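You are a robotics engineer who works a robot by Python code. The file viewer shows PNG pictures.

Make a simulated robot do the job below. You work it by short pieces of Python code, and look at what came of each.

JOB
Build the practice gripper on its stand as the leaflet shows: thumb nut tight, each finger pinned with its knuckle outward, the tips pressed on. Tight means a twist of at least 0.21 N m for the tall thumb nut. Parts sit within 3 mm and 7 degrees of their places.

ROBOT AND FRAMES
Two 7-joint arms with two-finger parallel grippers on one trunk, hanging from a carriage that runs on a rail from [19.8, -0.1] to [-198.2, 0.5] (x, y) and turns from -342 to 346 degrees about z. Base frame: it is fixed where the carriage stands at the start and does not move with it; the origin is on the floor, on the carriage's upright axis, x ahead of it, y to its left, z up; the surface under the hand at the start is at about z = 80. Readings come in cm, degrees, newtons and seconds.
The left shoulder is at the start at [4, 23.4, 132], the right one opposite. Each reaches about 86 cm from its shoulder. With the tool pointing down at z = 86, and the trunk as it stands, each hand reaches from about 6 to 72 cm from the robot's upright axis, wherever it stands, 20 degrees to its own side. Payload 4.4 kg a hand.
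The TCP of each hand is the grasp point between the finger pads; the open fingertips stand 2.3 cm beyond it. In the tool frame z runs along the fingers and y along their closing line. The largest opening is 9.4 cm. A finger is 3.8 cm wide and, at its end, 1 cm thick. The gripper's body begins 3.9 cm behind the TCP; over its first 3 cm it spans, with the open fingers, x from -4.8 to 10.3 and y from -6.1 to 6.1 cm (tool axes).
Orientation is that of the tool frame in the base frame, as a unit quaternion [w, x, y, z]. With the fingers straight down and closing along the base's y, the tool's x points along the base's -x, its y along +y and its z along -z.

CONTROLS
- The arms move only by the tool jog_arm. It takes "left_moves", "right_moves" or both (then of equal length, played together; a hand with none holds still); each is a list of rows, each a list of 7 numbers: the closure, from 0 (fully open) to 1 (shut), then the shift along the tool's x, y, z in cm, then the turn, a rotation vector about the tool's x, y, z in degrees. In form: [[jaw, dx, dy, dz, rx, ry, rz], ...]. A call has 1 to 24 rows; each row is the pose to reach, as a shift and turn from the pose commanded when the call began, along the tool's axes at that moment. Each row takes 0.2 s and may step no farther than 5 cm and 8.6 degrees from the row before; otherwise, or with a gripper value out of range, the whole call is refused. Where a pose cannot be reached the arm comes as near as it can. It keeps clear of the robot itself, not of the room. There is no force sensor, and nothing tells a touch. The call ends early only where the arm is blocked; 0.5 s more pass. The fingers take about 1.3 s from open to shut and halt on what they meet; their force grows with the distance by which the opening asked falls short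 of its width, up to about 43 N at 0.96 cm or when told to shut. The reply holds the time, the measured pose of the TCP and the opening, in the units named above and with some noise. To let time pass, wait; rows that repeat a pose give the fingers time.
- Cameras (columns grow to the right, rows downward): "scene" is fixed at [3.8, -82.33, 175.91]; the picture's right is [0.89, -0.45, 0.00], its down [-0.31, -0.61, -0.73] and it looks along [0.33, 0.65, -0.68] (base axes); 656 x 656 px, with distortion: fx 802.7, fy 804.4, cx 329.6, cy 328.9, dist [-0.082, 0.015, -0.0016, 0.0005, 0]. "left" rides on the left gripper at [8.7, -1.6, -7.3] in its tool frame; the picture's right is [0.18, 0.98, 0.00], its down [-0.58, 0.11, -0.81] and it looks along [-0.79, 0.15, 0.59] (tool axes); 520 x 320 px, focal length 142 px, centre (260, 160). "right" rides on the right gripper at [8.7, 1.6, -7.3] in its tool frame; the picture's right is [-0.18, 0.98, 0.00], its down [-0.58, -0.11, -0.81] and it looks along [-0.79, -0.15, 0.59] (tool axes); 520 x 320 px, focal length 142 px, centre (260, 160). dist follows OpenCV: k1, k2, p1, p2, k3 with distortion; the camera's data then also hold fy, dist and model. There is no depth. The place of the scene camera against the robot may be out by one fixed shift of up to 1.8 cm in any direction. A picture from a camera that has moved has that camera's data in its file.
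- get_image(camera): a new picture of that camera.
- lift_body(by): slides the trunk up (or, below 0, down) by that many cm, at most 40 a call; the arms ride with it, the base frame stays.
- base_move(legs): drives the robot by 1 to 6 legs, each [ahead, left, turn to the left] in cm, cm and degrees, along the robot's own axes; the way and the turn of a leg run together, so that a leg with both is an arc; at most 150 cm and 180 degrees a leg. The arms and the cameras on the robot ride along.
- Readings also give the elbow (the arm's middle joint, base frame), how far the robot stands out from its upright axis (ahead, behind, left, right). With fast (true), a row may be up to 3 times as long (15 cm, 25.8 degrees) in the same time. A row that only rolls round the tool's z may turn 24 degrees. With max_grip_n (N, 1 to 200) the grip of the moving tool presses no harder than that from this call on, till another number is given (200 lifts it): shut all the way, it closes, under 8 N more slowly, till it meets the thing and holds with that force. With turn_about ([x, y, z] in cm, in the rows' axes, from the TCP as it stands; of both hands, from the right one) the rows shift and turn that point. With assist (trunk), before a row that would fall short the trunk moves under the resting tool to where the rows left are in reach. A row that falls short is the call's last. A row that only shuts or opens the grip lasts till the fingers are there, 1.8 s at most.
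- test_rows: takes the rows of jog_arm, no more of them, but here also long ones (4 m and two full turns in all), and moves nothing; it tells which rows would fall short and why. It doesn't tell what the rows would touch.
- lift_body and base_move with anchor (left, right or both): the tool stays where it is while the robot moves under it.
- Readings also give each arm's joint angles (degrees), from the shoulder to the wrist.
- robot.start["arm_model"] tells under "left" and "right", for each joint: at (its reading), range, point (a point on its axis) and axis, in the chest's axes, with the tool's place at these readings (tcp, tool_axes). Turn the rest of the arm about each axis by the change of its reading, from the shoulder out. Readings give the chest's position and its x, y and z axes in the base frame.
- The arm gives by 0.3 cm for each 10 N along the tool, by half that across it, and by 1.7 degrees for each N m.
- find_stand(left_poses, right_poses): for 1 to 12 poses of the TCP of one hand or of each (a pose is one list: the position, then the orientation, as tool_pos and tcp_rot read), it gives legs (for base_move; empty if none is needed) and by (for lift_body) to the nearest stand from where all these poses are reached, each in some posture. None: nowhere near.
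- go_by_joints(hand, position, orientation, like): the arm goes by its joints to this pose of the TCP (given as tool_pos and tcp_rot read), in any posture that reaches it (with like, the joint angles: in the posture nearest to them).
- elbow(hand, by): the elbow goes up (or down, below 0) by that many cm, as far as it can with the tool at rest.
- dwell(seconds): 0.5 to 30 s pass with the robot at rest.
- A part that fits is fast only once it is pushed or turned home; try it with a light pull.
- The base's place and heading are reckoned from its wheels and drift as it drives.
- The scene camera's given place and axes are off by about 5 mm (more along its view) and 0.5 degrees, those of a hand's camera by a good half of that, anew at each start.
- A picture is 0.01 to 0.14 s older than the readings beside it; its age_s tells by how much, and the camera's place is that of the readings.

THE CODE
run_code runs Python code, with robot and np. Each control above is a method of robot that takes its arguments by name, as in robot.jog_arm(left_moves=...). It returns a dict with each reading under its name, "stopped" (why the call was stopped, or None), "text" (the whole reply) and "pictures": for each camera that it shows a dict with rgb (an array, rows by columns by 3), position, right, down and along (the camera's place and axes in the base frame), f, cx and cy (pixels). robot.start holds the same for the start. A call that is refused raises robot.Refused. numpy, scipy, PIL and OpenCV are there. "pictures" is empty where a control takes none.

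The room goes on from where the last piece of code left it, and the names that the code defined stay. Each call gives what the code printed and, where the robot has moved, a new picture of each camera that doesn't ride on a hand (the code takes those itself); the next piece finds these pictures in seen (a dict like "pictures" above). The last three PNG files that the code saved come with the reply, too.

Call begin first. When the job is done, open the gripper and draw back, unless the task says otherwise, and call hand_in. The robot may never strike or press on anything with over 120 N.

Request:
begin()

```text
The code runs in /workdir/runs/start0.
clock: 0.0
left_tool_pos: [58.58, 26.6, 107.65]
left_tcp_rot: [0.0, 0.0, 1.0, -0.001]
left_finger_gap: 9.43
left_joint angles: [49.3, 28.5, -33.5, 86.5, 48.5, -115.2, 30.2]
left_elbow: [31.19, 39.9, 111.9]
right_tool_pos: [51.61, -13.83, 106.12]
right_tcp_rot: [0.0, 0.0, 1.0, 0.0]
right_finger_gap: 9.38
right_joint angles: [48.1, 24.1, -46.5, 100.9, 53.5, -115.2, 53.5]
right_elbow: [31.45, -36.79, 110.35]
trunk travel left (down, up): [-45.7, 31.3]
robot x, y, heading: [0.14, 0.16, -0.1]
stands out: [64.1, 9.4, 48.0, 44.6]
chest position: [-0.04, -0.05, 131.94]
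chest axes: [[1.0, 0.0, 0.0], [0.0, 1.0, 0.0], [0.0, 0.0, 1.0]]
at 0 s; pictures: scene
```

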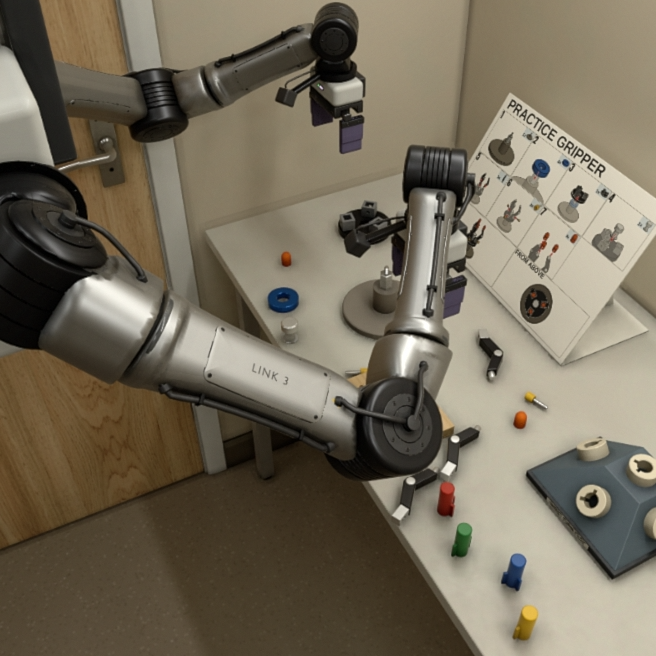

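```python
import numpy as np, cv2
from PIL import Image
print(robot.start.keys())
print(robot.start['arm_model'])
for c in ['left','right','scene']:
    r = robot.get_image(camera=c)
    p = r['pictures'][c]
    print({k:v for k,v in p.items() if k!='rgb'})
    im = Image.fromarray(p['rgb'])
    im.resize((im.width*2, im.height*2), Image.LANCZOS).save(f'{c}.png')
print(r['text'])
```

```text
dict_keys(['stopped', 'text', 'clock', 'left_tool_pos', 'left_tcp_rot', 'left_finger_gap', 'left_joint angles', 'left_elbow', 'right_tool_pos', 'right_tcp_rot', 'right_finger_gap', 'right_joint angles', 'right_elbow', 'trunk travel left (down, up)', 'robot x, y, heading', 'stands out', 'chest position', 'chest axes', 'pictures', 'arm_model'])
{'left': {'at': [49.28, 28.51, -33.46, 86.54, 48.48, -115.17, 30.16], 'range': [[-66.0, 170.0], [-23.0, 147.0], [-147.0, 147.0], [2.0, 144.0], [-164.0, 164.0], [-115.0, 115.0], [-172.0, 172.0]], 'point': [[4.0, 16.14, 0.0], [4.0, 23.44, 0.0], [11.48, 28.8, -6.44], [31.27, 39.8, -20.03], [41.35, 36.64, -17.47], [58.68, 26.58, -8.06], [58.68, 26.58, -13.56]], 'axis': [[0.0, -1.0, 0.0], [0.6524, 0.0, 0.7579], [-0.6659, -0.4774, 0.5733], [-0.0578, -0.7331, -0.6777], [-0.7826, 0.4547, -0.4252], [-0.5024, -0.8646, 0.0], [0.0001, -0.0001, 1.0]], 'slides': [False, False, False, False, False, False, False], 'tcp': [58.68, 26.58, -24.26], 'tool_axes': [[-1.0, 0.0, 0.0001], [0.0, 1.0, 0.0001], [-0.0001, 0.0001, -1.0]]}, 'right': {'at': [48.13, 24.1, -46.48, 100.94, 53.47, -115.16, 53.45], 'range': [[-66.0, 170.0], [-23.0, 147.0], [-147.0, 147.0], [2.0, 144.0], [-164.0, 164.0], [-115.0, 115.0], [-172.0, 172.0]], 'point': [[4.0, -16.14, 0.0], [4.0, -23.43, 0.0], [11.64, -28.02, -6.84], [31.58, -36.66, -21.83], [39.69, -29.94, -19.08], [51.61, -13.84, -9.67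], [51.61, -13.85, -15.17]], 'axis': [[0.0, -1.0, 0.0], [-0.6674, 0.0, -0.7447], [0.6798, -0.4084, -0.6092], [0.2745, -0.6286, 0.7277], [0.5387, 0.7274, 0.4251], [0.8034, -0.5954, 0.0005], [0.0004, -0.0004, -1.0]], 'slides': [False, False, False, False, False, False, False], 'tcp': [51.62, -13.85, -25.87], 'tool_axes': [[-1.0, -0.0001, -0.0004], [-0.0001, 1.0, -0.0004], [0.0004, -0.0004, -1.0]]}}
{'position': array([ 49.9,  24.8, 115. ]), 'right': array([-1.837e-01,  9.830e-01,  3.000e-04]), 'down': array([0.5808, 0.1083, 0.8068]), 'along': array([ 0.793 ,  0.1484, -0.5909]), 'f': 142.3, 'cx': 260.0, 'cy': 160.0, 'age_s': 0.044}
{'position': array([ 43.01, -12.07, 113.43]), 'right': array([1.848e-01, 9.827e-01, 5.000e-04]), 'down': array([ 0.5804, -0.1095,  0.807 ]), 'along': array([ 0.7931, -0.1489, -0.5907]), 'f': 142.3, 'cx': 260.0, 'cy': 160.0, 'age_s': 0.042}
{'position': array([  3.8 , -82.33, 175.91]), 'right': array([ 0.8915, -0.4531,  0.    ]), 'down': array([-0.3097, -0.6093, -0.7299]), 'along': array([ 0.3307,  0.6507, -0.6835]), 'f': 802.7, 'cx': 329.6, 'cy': 328.9, 'fy': 804.4, 'dist': array([-0.082 ,  0.015 , -0.0016,  0.0005,  0.    ]), 'model': 'radial', 'age_s': 0.093}
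taken
at 0 s; pictures: left.png, right.png, scene.png
```

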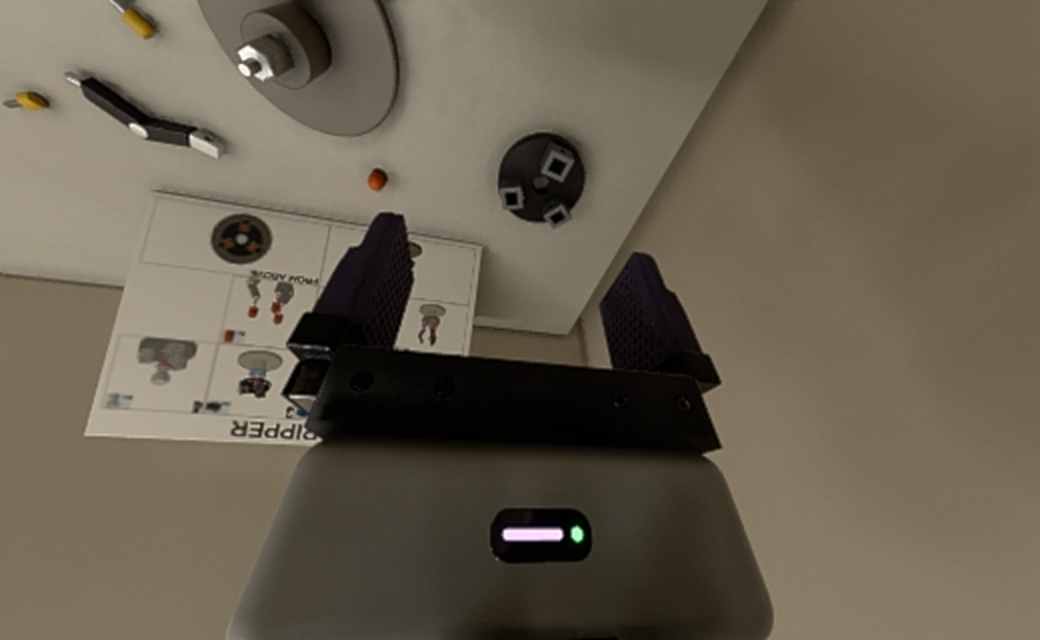

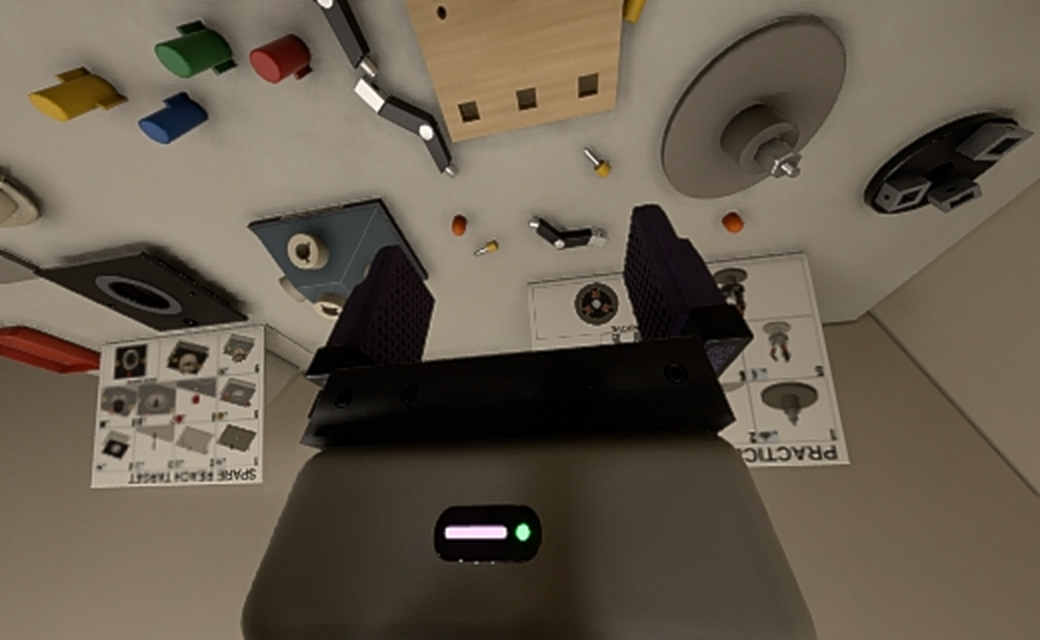

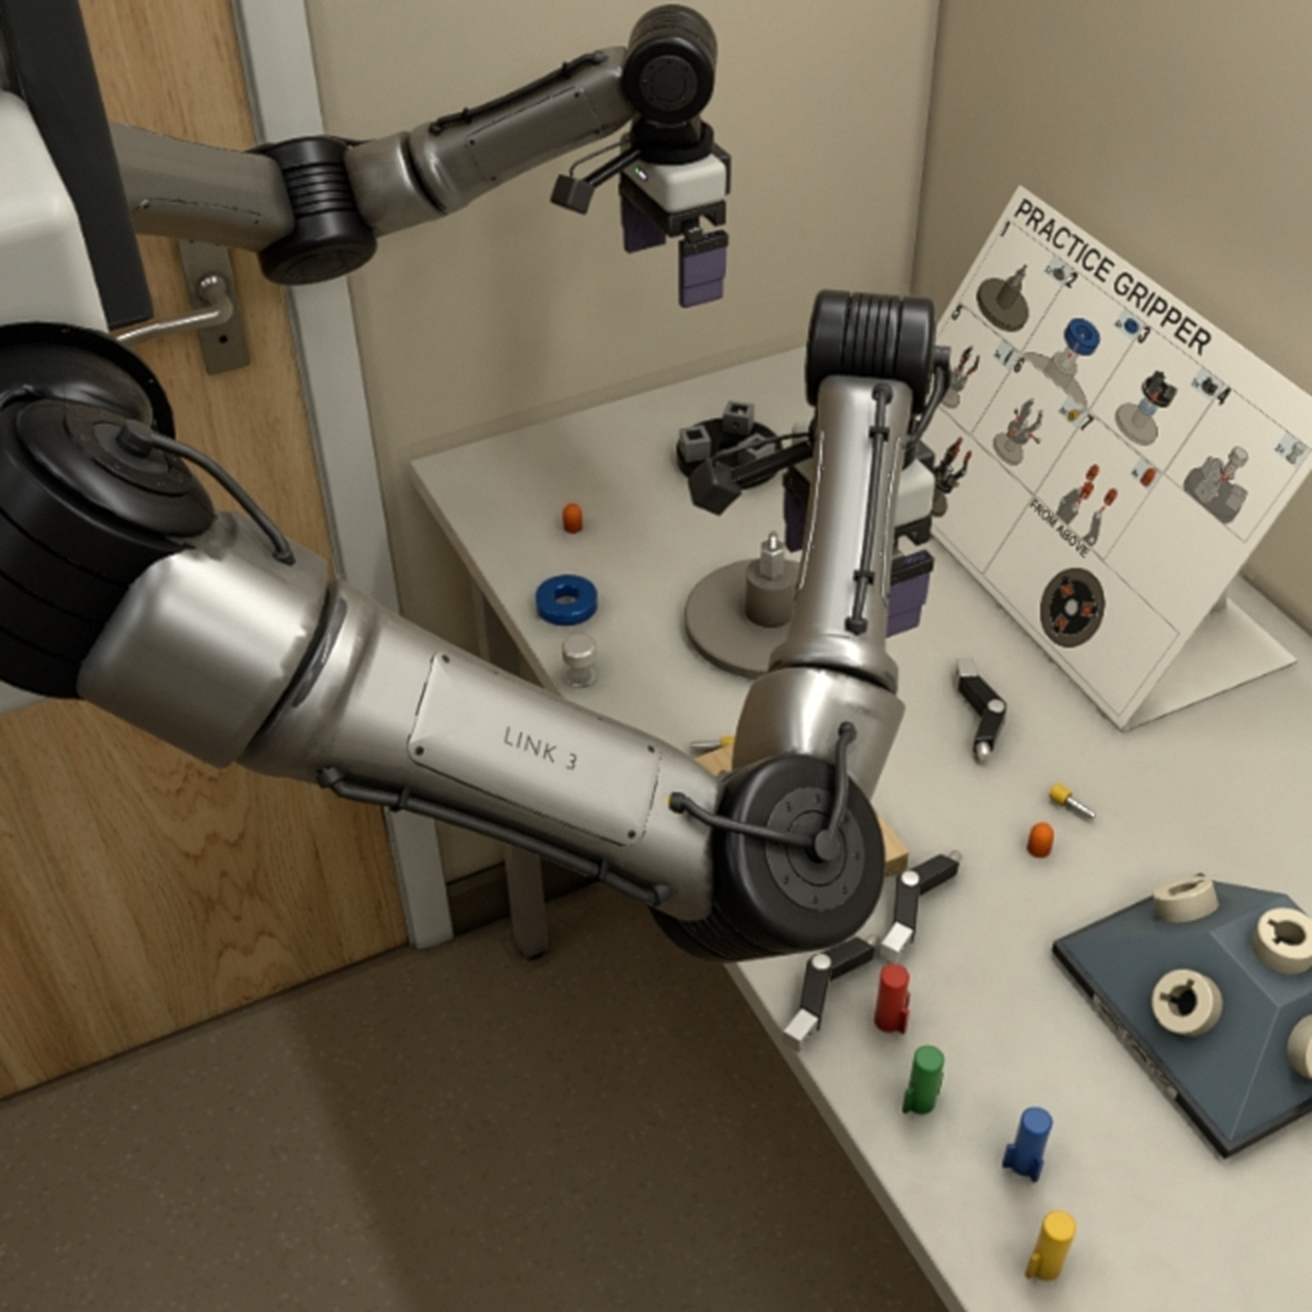

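```python
lib = r'''
import numpy as np, cv2, time
from PIL import Image, ImageDraw
from scipy.spatial.transform import Rotation as Rot, Slerp
np.set_printoptions(precision=2, suppress=True, linewidth=160)
def q2R(q): return Rot.from_quat([q[1],q[2],q[3],q[0]]).as_matrix()
def R2q(R):
    q=Rot.from_matrix(R).as_quat(); return [float(q[3]),float(q[0]),float(q[1]),float(q[2])]
def Rz(a): return Rot.from_euler('z',a,degrees=True).as_matrix()
def Ry(a): return Rot.from_euler('y',a,degrees=True).as_matrix()
def Rx(a): return Rot.from_euler('x',a,degrees=True).as_matrix()
DOWN=np.array([[-1.,0,0],[0,1,0],[0,0,-1]])
def unit(v): v=np.array(v,float); return v/np.linalg.norm(v)
def ray(p,u,v):
    if 'dist' in p and p['dist'] is not None:
        K=np.array([[p['f'],0,p['cx']],[0,p['fy'],p['cy']],[0,0,1]])
        x,y=cv2.undistortPoints(np.array([[[u,v]]],float),K,np.array(p['dist'],float))[0,0]
    else:
        x=(u-p['cx'])/p['f']; y=(v-p['cy'])/p['f']
    d=np.array(p['right'])*x+np.array(p['down'])*y+np.array(p['along'])
    return np.array(p['position'],float), d/np.linalg.norm(d)
def onz(p,u,v,z=80):
    o,d=ray(p,u,v); return o+d*(z-o[2])/d[2]
def proj(p,X):
    X=np.atleast_2d(np.array(X,float))-np.array(p['position'])
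    c=np.stack([X@np.array(p['right']),X@np.array(p['down']),X@np.array(p['along'])],1)
    if 'dist' in p and p['dist'] is not None:
        K=np.array([[p['f'],0,p['cx']],[0,p['fy'],p['cy']],[0,0,1]])
        uv=cv2.projectPoints(c,np.zeros(3),np.zeros(3),K,np.array(p['dist'],float))[0][:,0]
    else:
        uv=c[:,:2]/c[:,2:]*p['f']+[p['cx'],p['cy']]
    return uv
def tri(obs):
    A=np.zeros((3,3));b=np.zeros(3)
    rs=[ray(p,u,v) for p,u,v in obs]
    for o,d in rs:
        M=np.eye(3)-np.outer(d,d);A+=M;b+=M@o
    X=np.linalg.solve(A,b)
    return X,[float(np.linalg.norm(np.cross(X-o,d))) for o,d in rs]
def crop(p,box,s=4,name='c.png',grid=True,flip=False,step=None,gain=1.0):
    rgb=p['rgb'] if isinstance(p,dict) else p
    x0,y0,x1,y1=[int(round(b)) for b in box]
    im=Image.fromarray(np.clip(rgb*gain,0,255).astype(np.uint8)).crop((x0,y0,x1,y1)).resize(((x1-x0)*s,(y1-y0)*s),Image.BICUBIC)
    if flip: im=im.rotate(180)
    if grid:
        d=ImageDraw.Draw(im)
        st=step or (10 if s>=5 else 20)
        W,H=im.size
        for x in range((x0//st+1)*st,x1,st):
            X=(x-x0+0.5)*s
            if flip: X=W-X
            d.line([X,0,X,8],fill=(255,255,0)); d.text((X+2,8),str(x),fill=(255,255,0))
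        for y in range((y0//st+1)*st,y1,st):
            Y=(y-y0+0.5)*s
            if flip: Y=H-Y
            d.line([0,Y,8,Y],fill=(255,255,0)); d.text((10,Y-5),str(y),fill=(255,255,0))
    if name: im.save(name)
    return im
'''
open('lib.py','w').write(lib); exec(lib)
S0=robot.start['pictures']['scene']
for n,(u,v) in dict(tipA=(286,262),ring=(283,301),nut=(290,338),stand=(385,310),palm=(365,228),fing=(495,355),pin=(530,397),tipB=(520,424),f2=(455,442),f3=(410,483),red=(446,511),corner=(206,232),leafR=(562,361),edge=(480,655)).items():
    print(n,onz(S0,u,v,80.5))
crop(S0,(440,80,656,370),5,'leaf.png',grid=False)
```

```text
tipA [50.99 28.9  80.5 ]
ring [45.79 18.87 80.5 ]
nut [42.86  9.55 80.5 ]
stand [61.    8.41 80.5 ]
palm [69.72 31.67 80.5 ]
fing [71.91 -9.87 80.5 ]
pin [ 71.37 -20.28  80.5 ]
tipB [ 66.53 -24.11  80.5 ]
f2 [ 55.57 -22.46  80.5 ]
f3 [ 45.57 -25.84  80.5 ]
red [ 47.6 -32.3  80.5]
corner [40.72 44.95 80.5 ]
leafR [ 81.16 -16.21  80.5 ]
edge [ 39.91 -52.03  80.5 ]
at 0 s; pictures: leaf.png
```

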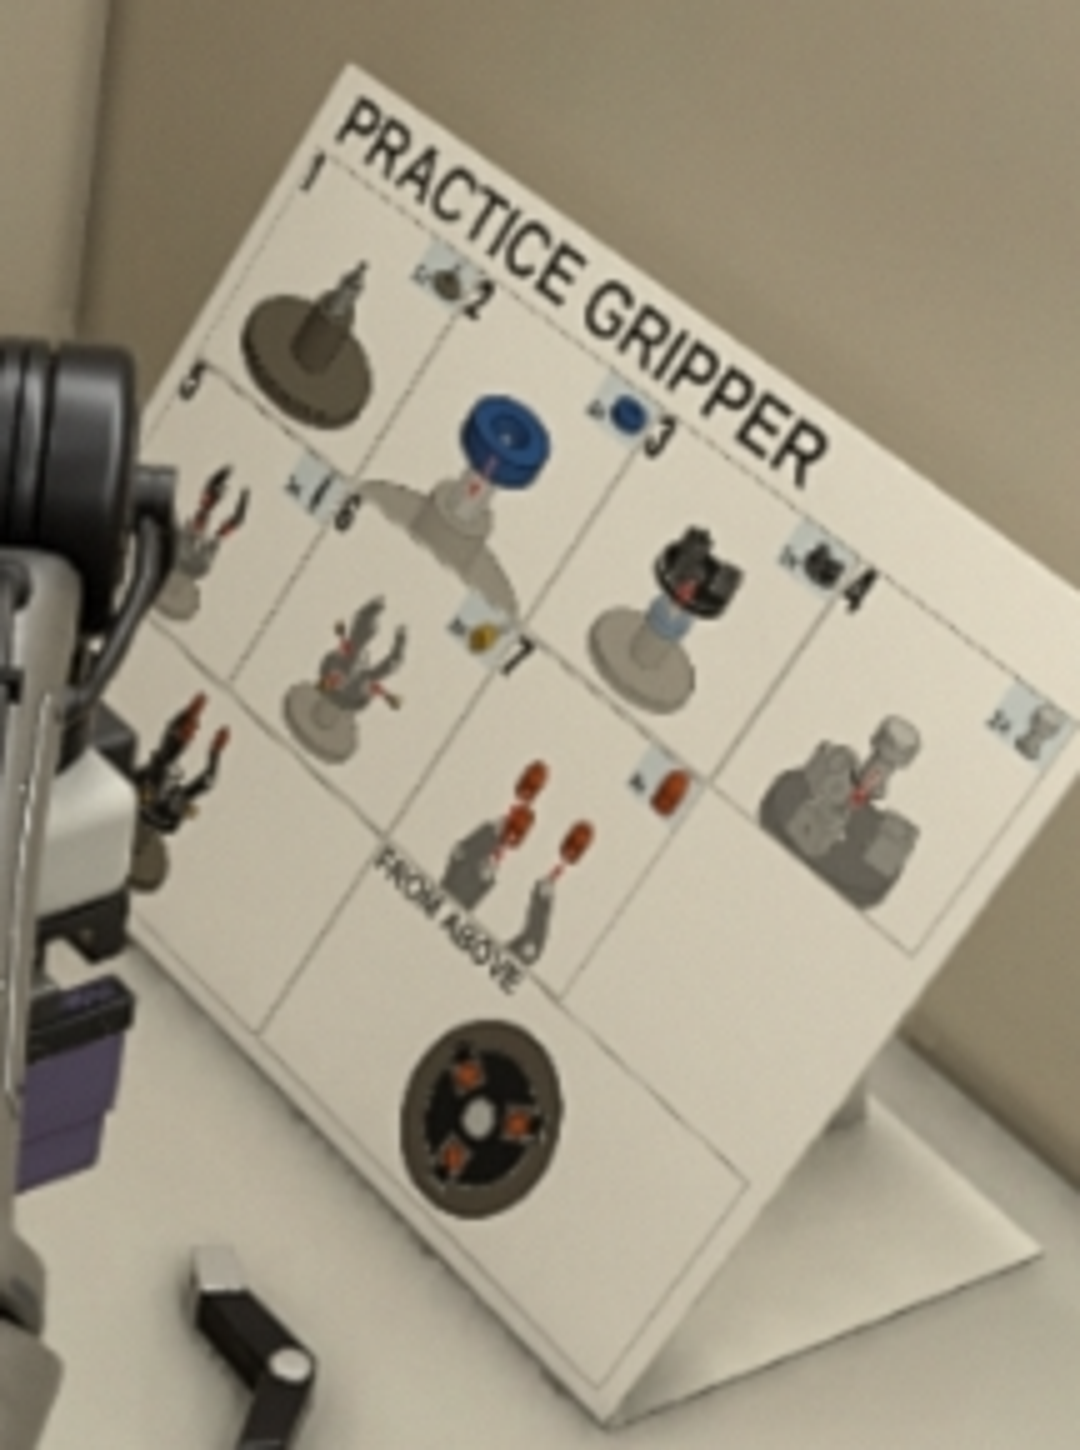

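```python
lib2 = r'''
ST={}
CMD={}
JAW={'left':0.0,'right':0.0}
def upd(r):
    for k,v in r.items():
        if k not in('pictures','text'): ST[k]=v
    return r
def meas(h): return np.array(ST[h+'_tool_pos'],float), q2R(ST[h+'_tcp_rot'])
def sync(h): CMD[h]=meas(h)
def gap2jaw(g): return float(np.clip(1-g/9.4,0,1))
def mkrows(h,wps,step=3.0,astep=7.0,jaw=None,start=None):
    p0,R0=start or CMD[h]
    rows=[];pp,RR=p0,R0
    j=JAW[h] if jaw is None else jaw
    for p,R in wps:
        p=np.array(p,float); R=RR if R is None else R
        rv=Rot.from_matrix(RR.T@R).as_rotvec()
        n=max(1,int(np.ceil(max(np.linalg.norm(p-pp)/step,np.degrees(np.linalg.norm(rv))/astep)-1e-6)))
        for i in range(1,n+1):
            rows.append((pp+(p-pp)*i/n,RR@Rot.from_rotvec(rv*i/n).as_matrix()))
        pp,RR=p,R
    return rows
def rel(base,poses,j):
    p0,R0=base
    return [[float(j)]+[float(x) for x in R0.T@(p-p0)]+[float(x) for x in Rot.from_matrix(R0.T@R).as_rotvec(degrees=True)] for p,R in poses]
def report(h):
    p,R=meas(h); pc,Rc=CMD[h]
    e=Rot.from_matrix(R@Rc.T).as_rotvec(degrees=True)
    print(h,'pos',p,'err',p-pc,'rerr',e,'gap',ST[h+'_finger_gap'],'J',ST[h+'_joint angles'])
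def path(h,wps,step=3.0,astep=7.0,jaw=None,quiet=False,**kw):
    if jaw is not None: JAW[h]=jaw
    poses=mkrows(h,wps,step,astep)
    ok=True
    while poses:
        ch,poses=poses[:24],poses[24:]
        r=upd(robot.jog_arm(**{h+'_moves':rel(CMD[h],ch,JAW[h])},**kw))
        CMD[h]=ch[-1]
        if r['stopped']:
            print('STOPPED',r['stopped']); print(r['text']); report(h); sync(h); ok=False; break
    if not quiet: report(h)
    global LAST; LAST=r
    return ok
def move(h,p,R=None,**kw): return path(h,[(p,R)],**kw)
def dmove(h,d,**kw): return move(h,CMD[h][0]+np.array(d,float),CMD[h][1],**kw)
def grip(h,gap=None,force=None,n=1,quiet=False):
    JAW[h]=1.0 if gap is None else gap2jaw(gap)
    kw={} if force is None else dict(max_grip_n=force)
    r=upd(robot.jog_arm(**{h+'_moves':[[JAW[h],0,0,0,0,0,0]]*n},**kw))
    if r['stopped']: print('STOPPED',r['stopped'])
    if not quiet: report(h)
def test(h,wps):
    r=robot.test_rows(**{h+'_moves':rel(CMD[h],[(np.array(p,float),R) for p,R in wps],JAW[h])})
    print(r['text']); return r
def gbj(h,p,R,like=None):
    kw={} if like is None else dict(like=[float(x) for x in like])
    r=upd(robot.go_by_joints(hand=h,position=[float(x) for x in p],orientation=R2q(R),**kw))
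    CMD[h]=(np.array(p,float),R)
    if r['stopped']: print('STOPPED',r['stopped'],r['text']); sync(h)
    report(h); return r
PICS={}
def pic(c,name=None,s=2,save=True,flip=False):
    r=robot.get_image(camera=c); upd(r)
    p=r['pictures'][c]
    if c!='scene': p['tcp']=meas(c); p['cmd']=CMD[c]
    p['cam']=c
    if name: PICS[name]=p
    if save:
        H,W=p['rgb'].shape[:2]
        crop(p,(0,0,W,H),s,(name or c)+'.png',flip=flip,step=20 if c!='scene' else 50)
    return p
'''
open('lib2.py','w').write(lib2); exec(lib2)
upd(robot.start); sync('left'); sync('right')
CMD['left']=(CMD['left'][0],DOWN); CMD['right']=(CMD['right'][0],DOWN)
test('right',[((35,-35,106),Rz(-30)@DOWN),((15,-45,104),Rz(-60)@DOWN)])
```

```text
right hand would fall short: row 2 (row 2: joint 4 at its end (1 is at the shoulder); short by 7.8 cm and 11.0 degrees; the last pose is in reach with the trunk moved by 5.0 cm; with assist the robot looks for a place from which the rows are in reach)
at 0 s; pictures: scene
```

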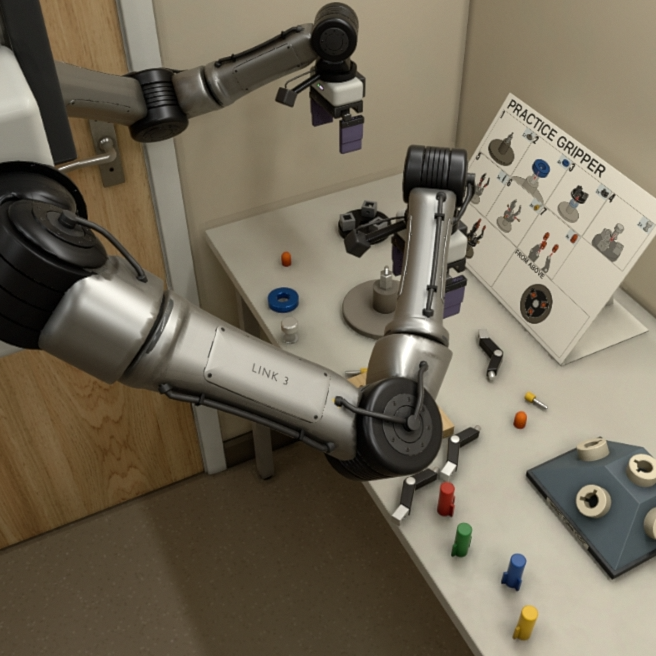

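```python
lib3=r'''
from scipy.optimize import least_squares
AM=robot.start['arm_model']
def fk(h,q,chest=None,full=False):
    m=AM[h]; R=np.eye(3); t=np.zeros(3); pts=[]
    for i in range(7):
        a=unit(m['axis'][i]); p=np.array(m['point'][i])
        pts.append(R@p+t)
        Ri=Rot.from_rotvec(a*np.radians(q[i]-m['at'][i])).as_matrix()
        t=t+R@(p-Ri@p); R=R@Ri
    C,A=chest if chest is not None else (np.array(ST['chest position']),np.array(ST['chest axes']).T)
    P=C+A@(R@np.array(m['tcp'])+t); RR=A@R@np.array(m['tool_axes']).T
    if full: return P,RR,[C+A@p for p in pts]
    return P,RR
def ik(h,p,R,q0=None,chest=None,w=0.01,margin=2):
    q0=np.array(ST[h+'_joint angles'] if q0 is None else q0,float)
    rg=np.array(AM[h]['range']); lo=rg[:,0]+margin; hi=rg[:,1]-margin
    q0=np.clip(q0,lo+.01,hi-.01)
    def f(q):
        P,RR=fk(h,q,chest)
        return np.r_[P-p,0.3*Rot.from_matrix(RR@R.T).as_rotvec(degrees=True),w*(q-q0)*0.1]
    s=least_squares(f,q0,bounds=(lo,hi))
    return s.x,float(np.linalg.norm(s.fun[:6]))
'''
open('lib3.py','w').write(lib3); exec(lib3)
print(fk('right',ST['right_joint angles']))
for p,R in [((25,-55,100),Rz(-45)@DOWN),((10,-60,100),Rz(-60)@DOWN),((15,-45,95),Rz(-60)@DOWN)]:
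    q,e=ik('right',np.array(p),R); print(p,q,e,fk('right',q,full=True)[2][3])
r=robot.test_rows(right_moves=rel(CMD['right'],[(np.array((42,-40,104.)),Rz(-30)@DOWN),(np.array((10,-62,100.)),Rz(-70)@DOWN)],0)); print(r['text'])
```

```text
(array([ 51.56, -13.91, 106.02]), array([[-1.,  0., -0.],
       [ 0.,  1., -0.],
       [ 0., -0., -1.]]))
(25, -55, 100) [ 42.76 104.05 -81.73 119.19  79.71 -51.9   64.55] 0.0004711807616347974 [  0.15 -60.56 136.73]
(10, -60, 100) [-17.04 122.89 -71.48 120.84  71.31   1.38  88.62] 0.003751058264436785 [ 10.14 -56.53 148.72]
(15, -45, 95) [ 33.94 102.75 -95.04 136.89  44.2  -44.1  113.79] 0.0007425787057096216 [  0.81 -60.69 136.14]
every row is in reach
at 0 s; pictures: scene
```

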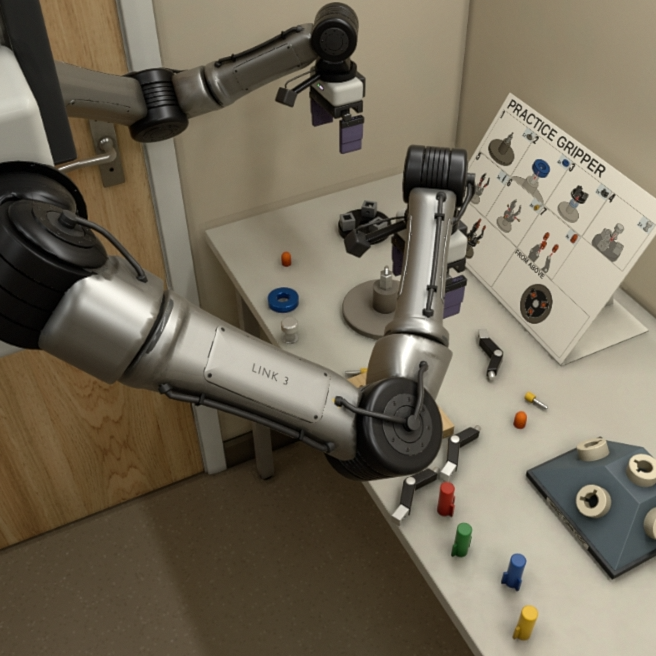

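```python
move('right',(40,-14,104),DOWN)
pic('right','r1')
move('right',(40,-40,104),Rz(-20)@DOWN)
pic('right','r2')
print(ST['right_elbow'])
```

```text
right pos [ 40.1  -14.16 103.89] err [ 0.1  -0.16 -0.11] rerr [-0.11 -0.11 -0.11] gap 9.38 J [53.1, 38.4, -67.7, 123.2, 64.5, -102.9, 76.2]
right pos [ 40.   -39.96 103.87] err [ 0.    0.04 -0.13] rerr [ 0.27  0.19 -0.04] gap 9.38 J [42.7, 74.8, -56.2, 118.4, 74.5, -84.5, 60.9]
[13.31, -58.83, 124.24]
at 4 s; pictures: scene, r1.png, r2.png
```

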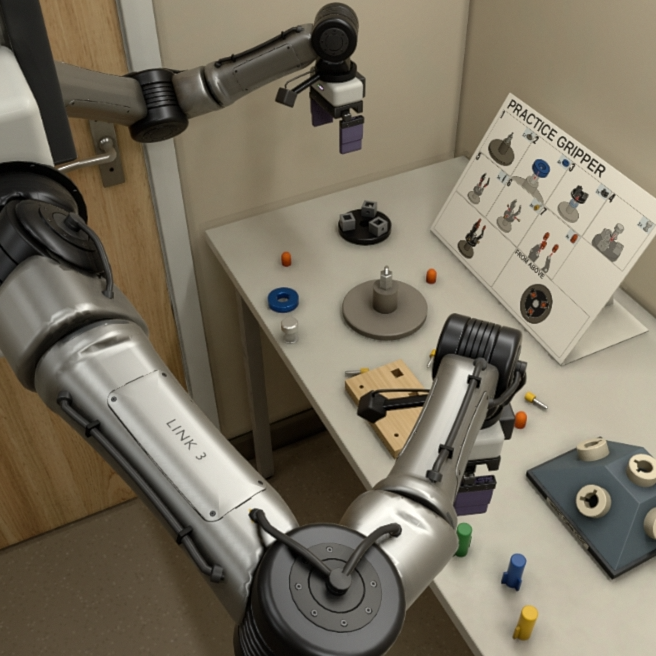

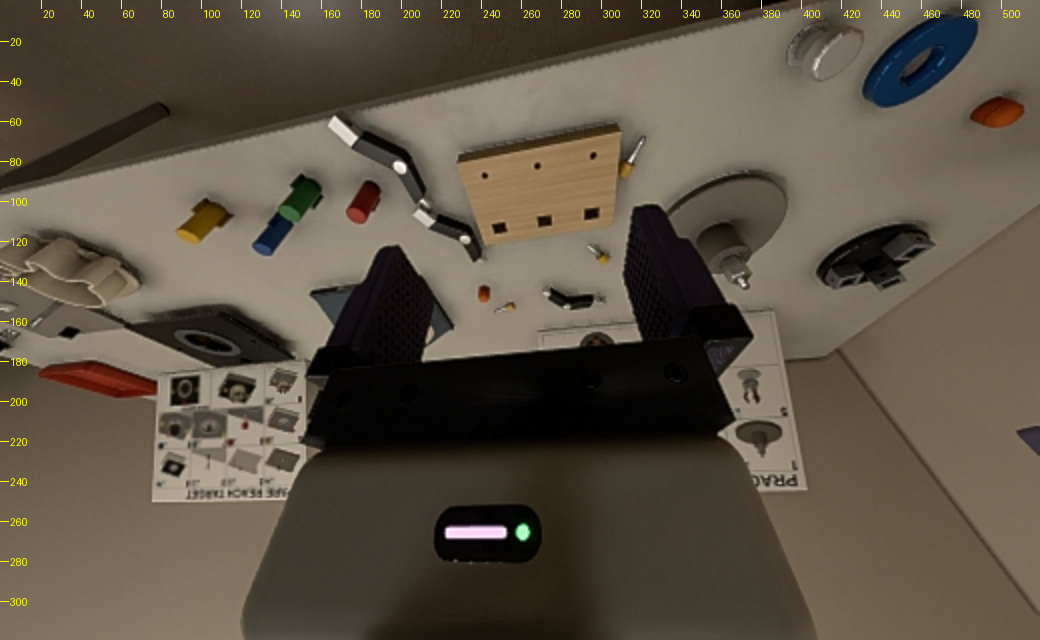

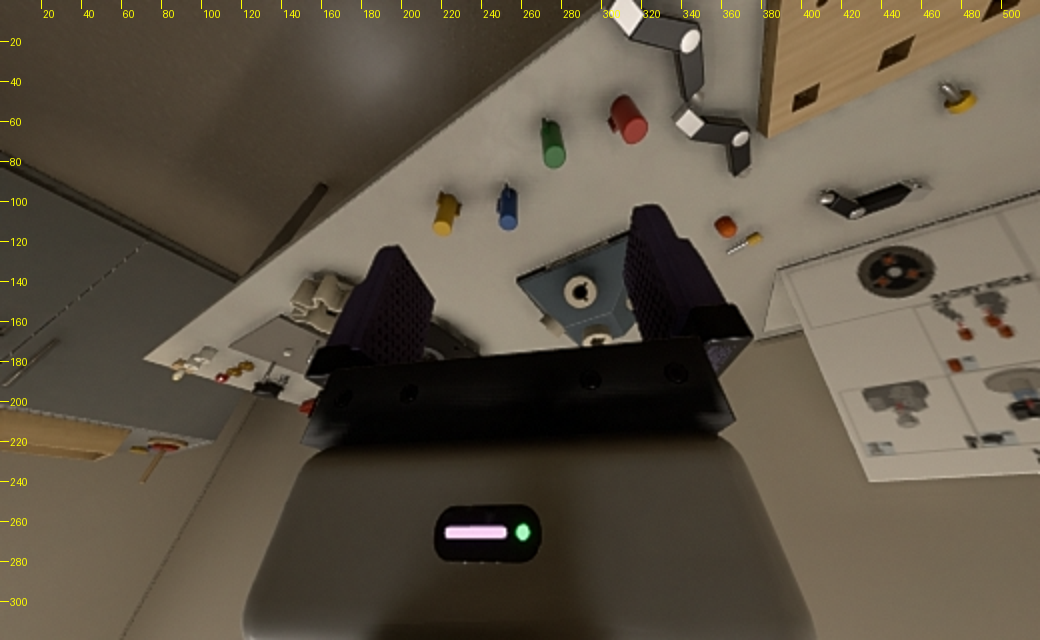

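```python
S1=pic('scene','s1',save=False)
print(onz(S1,431,231,80.3),onz(S1,562,364,80.3))
r1=PICS['r1']
print(tri([(S1,510,93),(r1,403,244)]))
print(onz(r1,269,165,80.3),onz(r1,387,155,80.3))
crop(S1,(260,180,480,420),5,'a.png')
crop(S1,(425,85,656,370),5,'leaf.png',grid=False)
```

```text
[81.2  25.04 80.3 ] [ 80.87 -16.63  80.3 ]
(array([ 97.5 ,  26.65, 105.72]), [0.2230603682965788, 0.2230603682965632])
[ 77.04 -17.31  80.3 ] [78.39 24.34 80.3 ]
at 4 s; pictures: a.png, leaf.png
```

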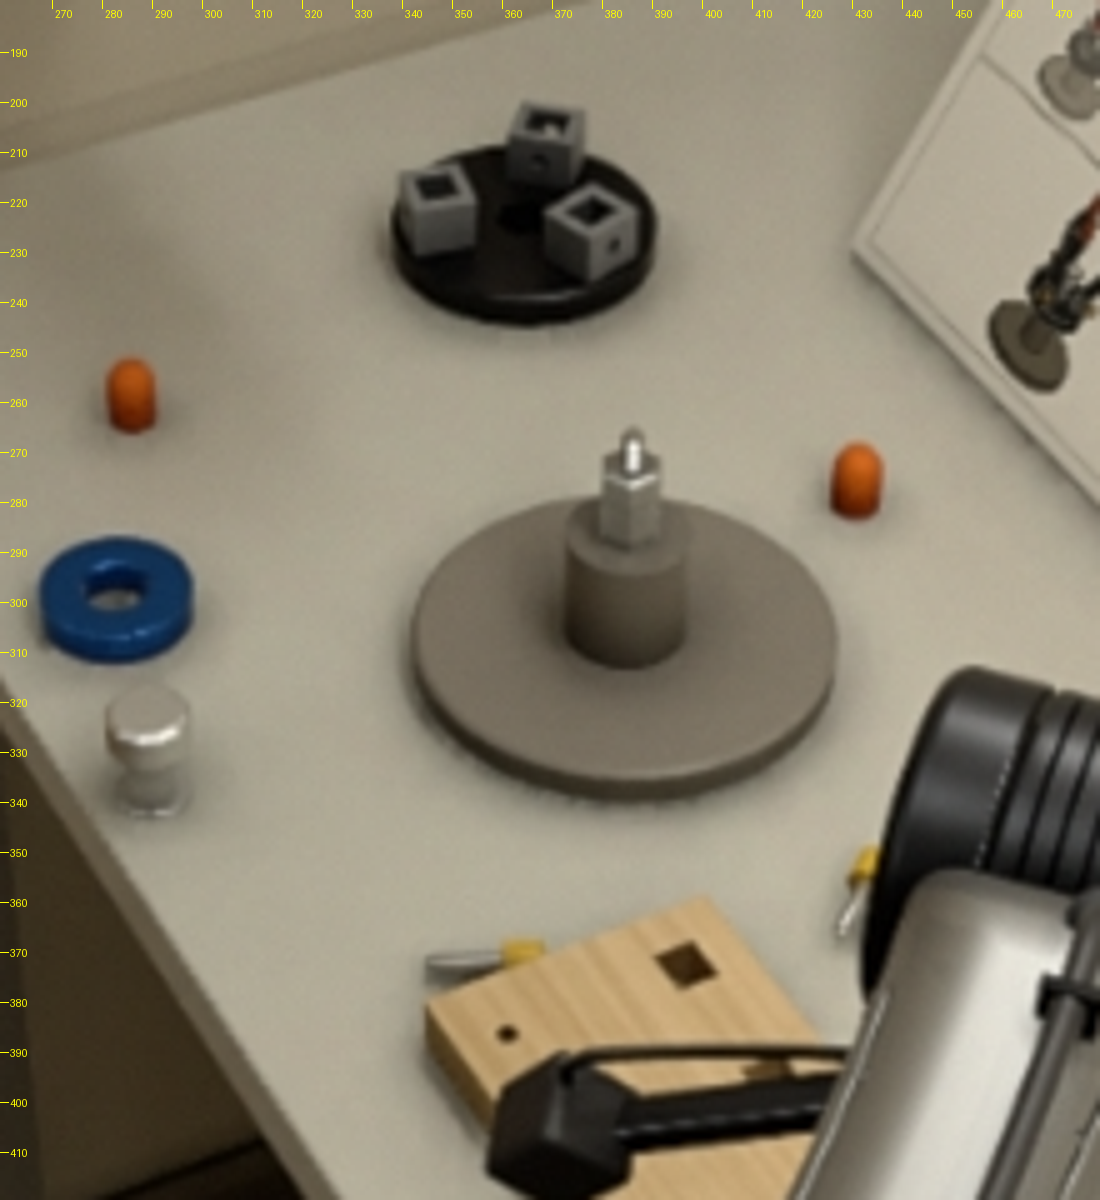

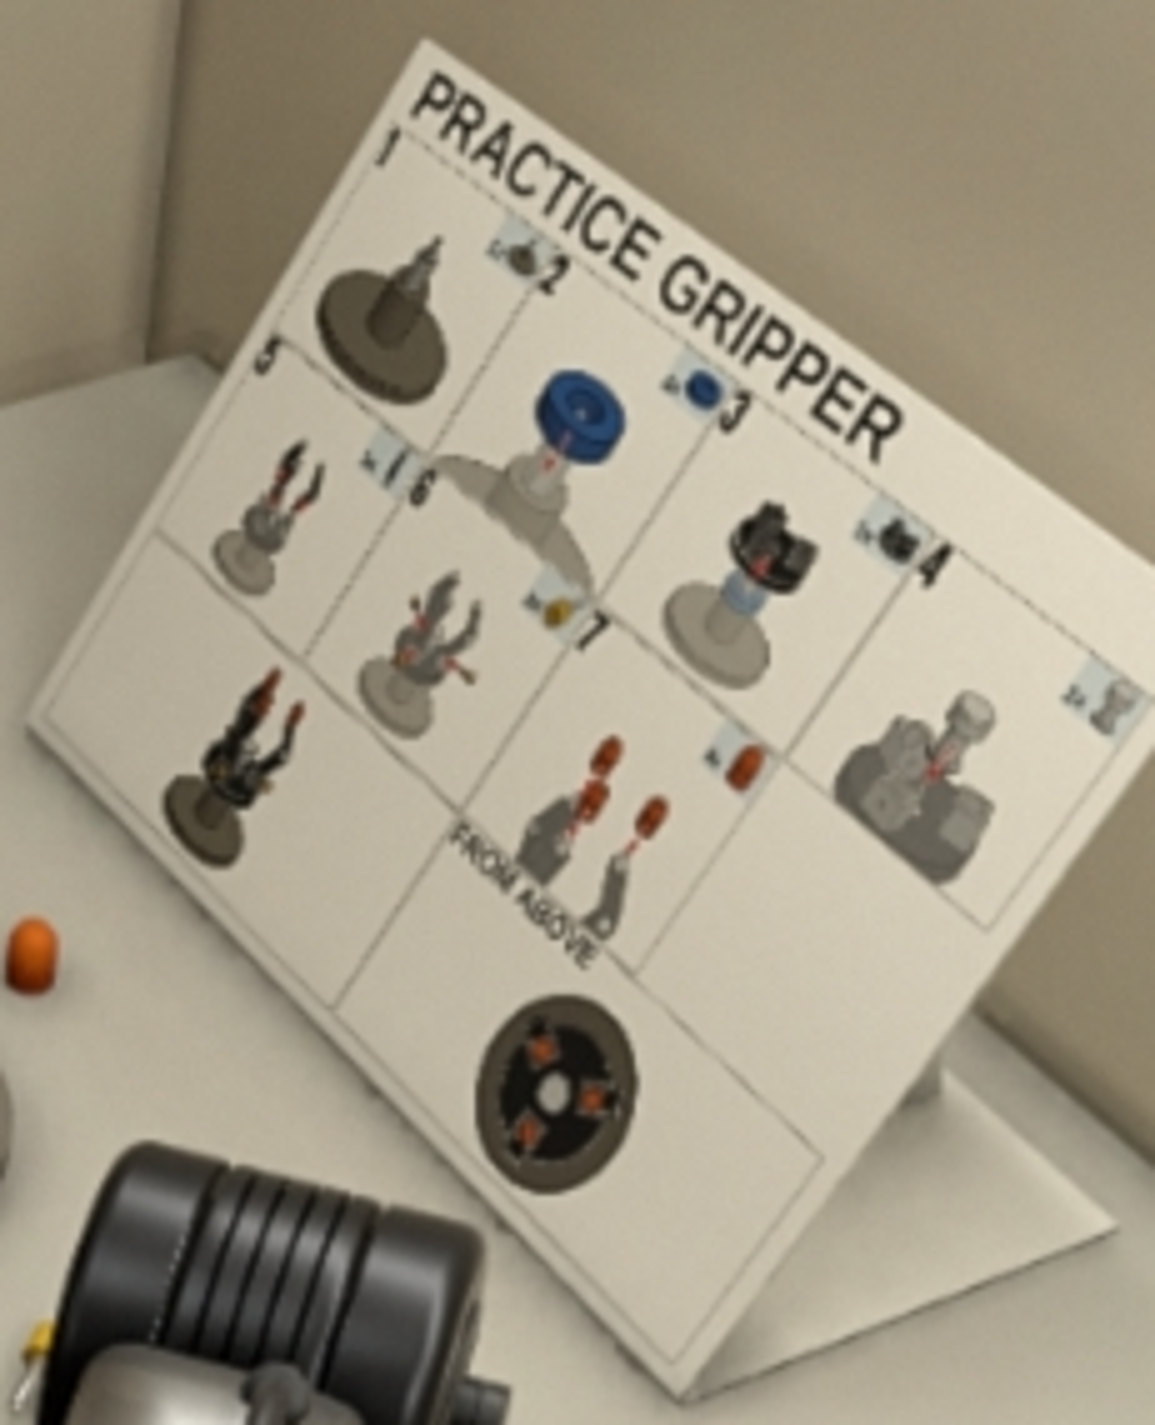

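```python
RL=Ry(-55)@DOWN
print(RL)
for p in [(78,14,101),(78,0,101),(81,14,106)]:
    q,e=ik('left',np.array(p),RL); print(p,q,e,fk('left',q,full=True)[2][3])
r=robot.test_rows(left_moves=rel(CMD['left'],[(np.array((70,18,106.)),RL),(np.array((79,14,101.)),RL)],0)); print(r['text'])
if 'every row' in r['text']:
    path('left',[((70,18,106),RL),((79,14,101),RL)])
    p=pic('left','l1',save=False); crop(p,(120,0,400,200),4,'a.png',flip=True,grid=False,gain=1.3)
```

```text
[[-0.57  0.    0.82]
 [ 0.    1.    0.  ]
 [-0.82  0.   -0.57]]
(78, 14, 101) [ 52.6    9.59 -44.7   54.27   7.11 -46.01  40.33] 0.0004639083629321624 [ 34.94  27.47 111.05]
(78, 0, 101) [ 60.49  -6.64 -55.1   35.3    1.05 -43.87  54.6 ] 0.0008862547290948062 [ 36.96  16.52 115.31]
(81, 14, 106) [ 59.74   7.66 -45.05  47.76  12.17 -46.34  36.42] 0.0004771079613375978 [ 37.39  26.2  114.99]
every row is in reach
left pos [ 79.05  13.98 101.09] err [ 0.05 -0.02  0.09] rerr [ 0.2  -0.03  0.11] gap 9.43 J [53.7, 7.4, -42.7, 49.6, 6.5, -43.9, 38.2]
at 6 s; pictures: scene, a.png
```

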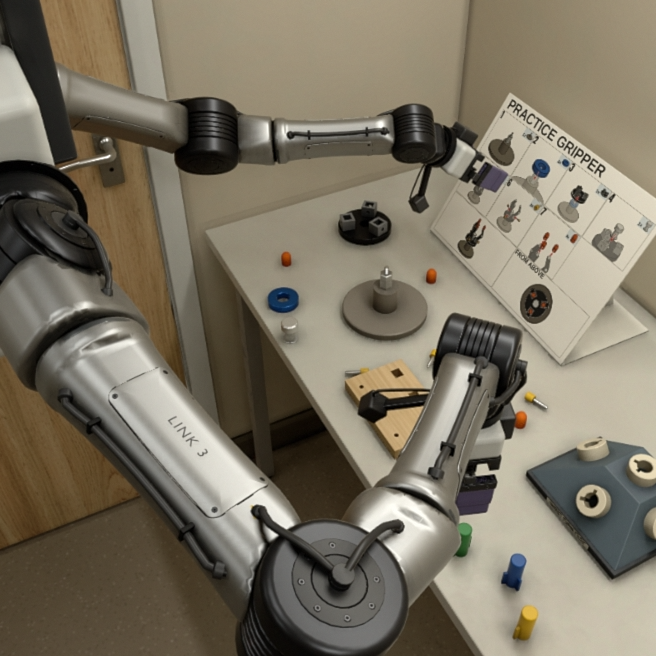

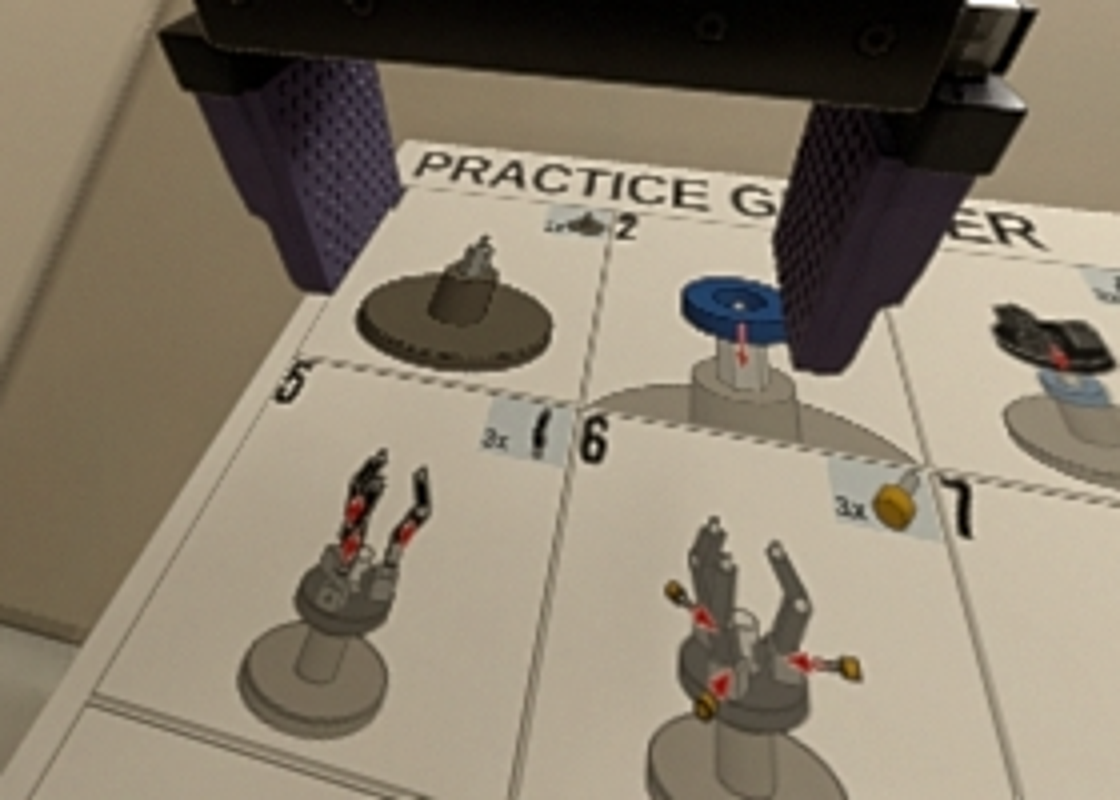

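```python
lib4=r'''
def warp(p,O,ex,ey,w,h,res,name=None,gain=1.0,grid=None):
    # picture of the plane O + a*ex (right) + b*ey (down), a in +-w/2, b in +-h/2; res px per cm
    W,H=int(w*res),int(h*res)
    a=(np.arange(W)-W/2+.5)/res; b=(np.arange(H)-H/2+.5)/res
    A,B=np.meshgrid(a,b)
    X=np.array(O,float)+A[...,None]*np.array(ex,float)+B[...,None]*np.array(ey,float)
    uv=proj(p,X.reshape(-1,3)).reshape(H,W,2).astype(np.float32)+PIXOFF
    img=cv2.remap(p['rgb'],uv[...,0],uv[...,1],cv2.INTER_CUBIC)
    im=Image.fromarray(np.clip(img*gain,0,255).astype(np.uint8))
    if name: im.save(name)
    return im
PIXOFF=np.float32(0.0)
def top(p,c,z,w=10,res=60,name=None,gain=1.0,h=None,g=1.0):
    # view from above: up = +x, right = -y
    h=h or w
    im=warp(p,(c[0],c[1],z),(0,-1,0),(-1,0,0),w,h,res,None,gain)
    d=ImageDraw.Draw(im); W,H=im.size
    for y in np.arange(np.ceil((c[1]-w/2)/g)*g,c[1]+w/2,g):
        X=W/2-(y-c[1])*res; d.line([X,0,X,10],fill=(255,255,0)); d.text((X+2,10),'%g'%round(y,2),fill=(255,255,0))
        for x in np.arange(np.ceil((c[0]-h/2)/g)*g,c[0]+h/2,g):
            Y=H/2-(x-c[0])*res; d.ellipse([X-1,Y-1,X+1,Y+1],fill=(0,255,255))
    for x in np.arange(np.ceil((c[0]-h/2)/g)*g,c[0]+h/2,g):
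        Y=H/2-(x-c[0])*res; d.line([0,Y,10,Y],fill=(255,255,0)); d.text((12,Y-5),'%g'%round(x,2),fill=(255,255,0))
    if name: im.save(name)
    return im
def tile(ims,name,cols=None):
    cols=cols or len(ims); w=max(i.width for i in ims); h=max(i.height for i in ims)
    rows=(len(ims)+cols-1)//cols
    T=Image.new('RGB',(w*cols,h*rows))
    for k,i in enumerate(ims): T.paste(i,((k%cols)*w,(k//cols)*h))
    T.save(name); return T
def apic(c,name=None,n=4):
    ps=[pic(c,None,save=False) for i in range(n)]
    p=dict(ps[-1]); p['rgb']=np.mean([q['rgb'].astype(np.float32) for q in ps],0).round().astype(np.uint8)
    for k in ['position','right','down','along']: p[k]=np.mean([q[k] for q in ps],0)
    if c!='scene':
        p['tcp']=(np.mean([q['tcp'][0] for q in ps],0),Rot.from_matrix([q['tcp'][1] for q in ps]).mean().as_matrix())
    if name: PICS[name]=p
    return p
'''
open('lib4.py','w').write(lib4); exec(lib4)
up=unit((17.5,0,25.2))
def leafw(p,y,s,w=22,h=14,name='a.png'): return warp(p,np.array((80,y,80.5))+s*up,(0,-1,0),-up,w,h,50,name,1.3)
move('left',(83,4,107),RL); p=apic('left','l2'); leafw(p,4,21,name='a.png')
move('left',(80,-3,106),RL); p=apic('left','l3'); leafw(p,-6,19,name='b.png')
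move('left',(74,13,98),RL); p=apic('left','l4'); leafw(p,6,6,w=30,name='c.png')
```

```text
left pos [ 82.95   3.94 107.02] err [-0.05 -0.06  0.02] rerr [ 0.05 -0.18  0.15] gap 9.43 J [72.8, -13.1, -41.5, 10.1, 4.3, -32.0, 39.4]
left pos [ 80.02  -3.15 106.01] err [ 0.02 -0.15  0.01] rerr [ 0.15 -0.18  0.21] gap 9.43 J [69.9, -16.4, -51.2, 16.6, 2.4, -38.7, 51.1]
left pos [74.17 13.05 97.99] err [ 0.17  0.05 -0.01] rerr [ 0.05 -0.18  0.15] gap 9.43 J [46.5, 12.1, -46.3, 63.8, 2.7, -49.1, 45.7]
at 11 s; pictures: scene, a.png, b.png, c.png
```

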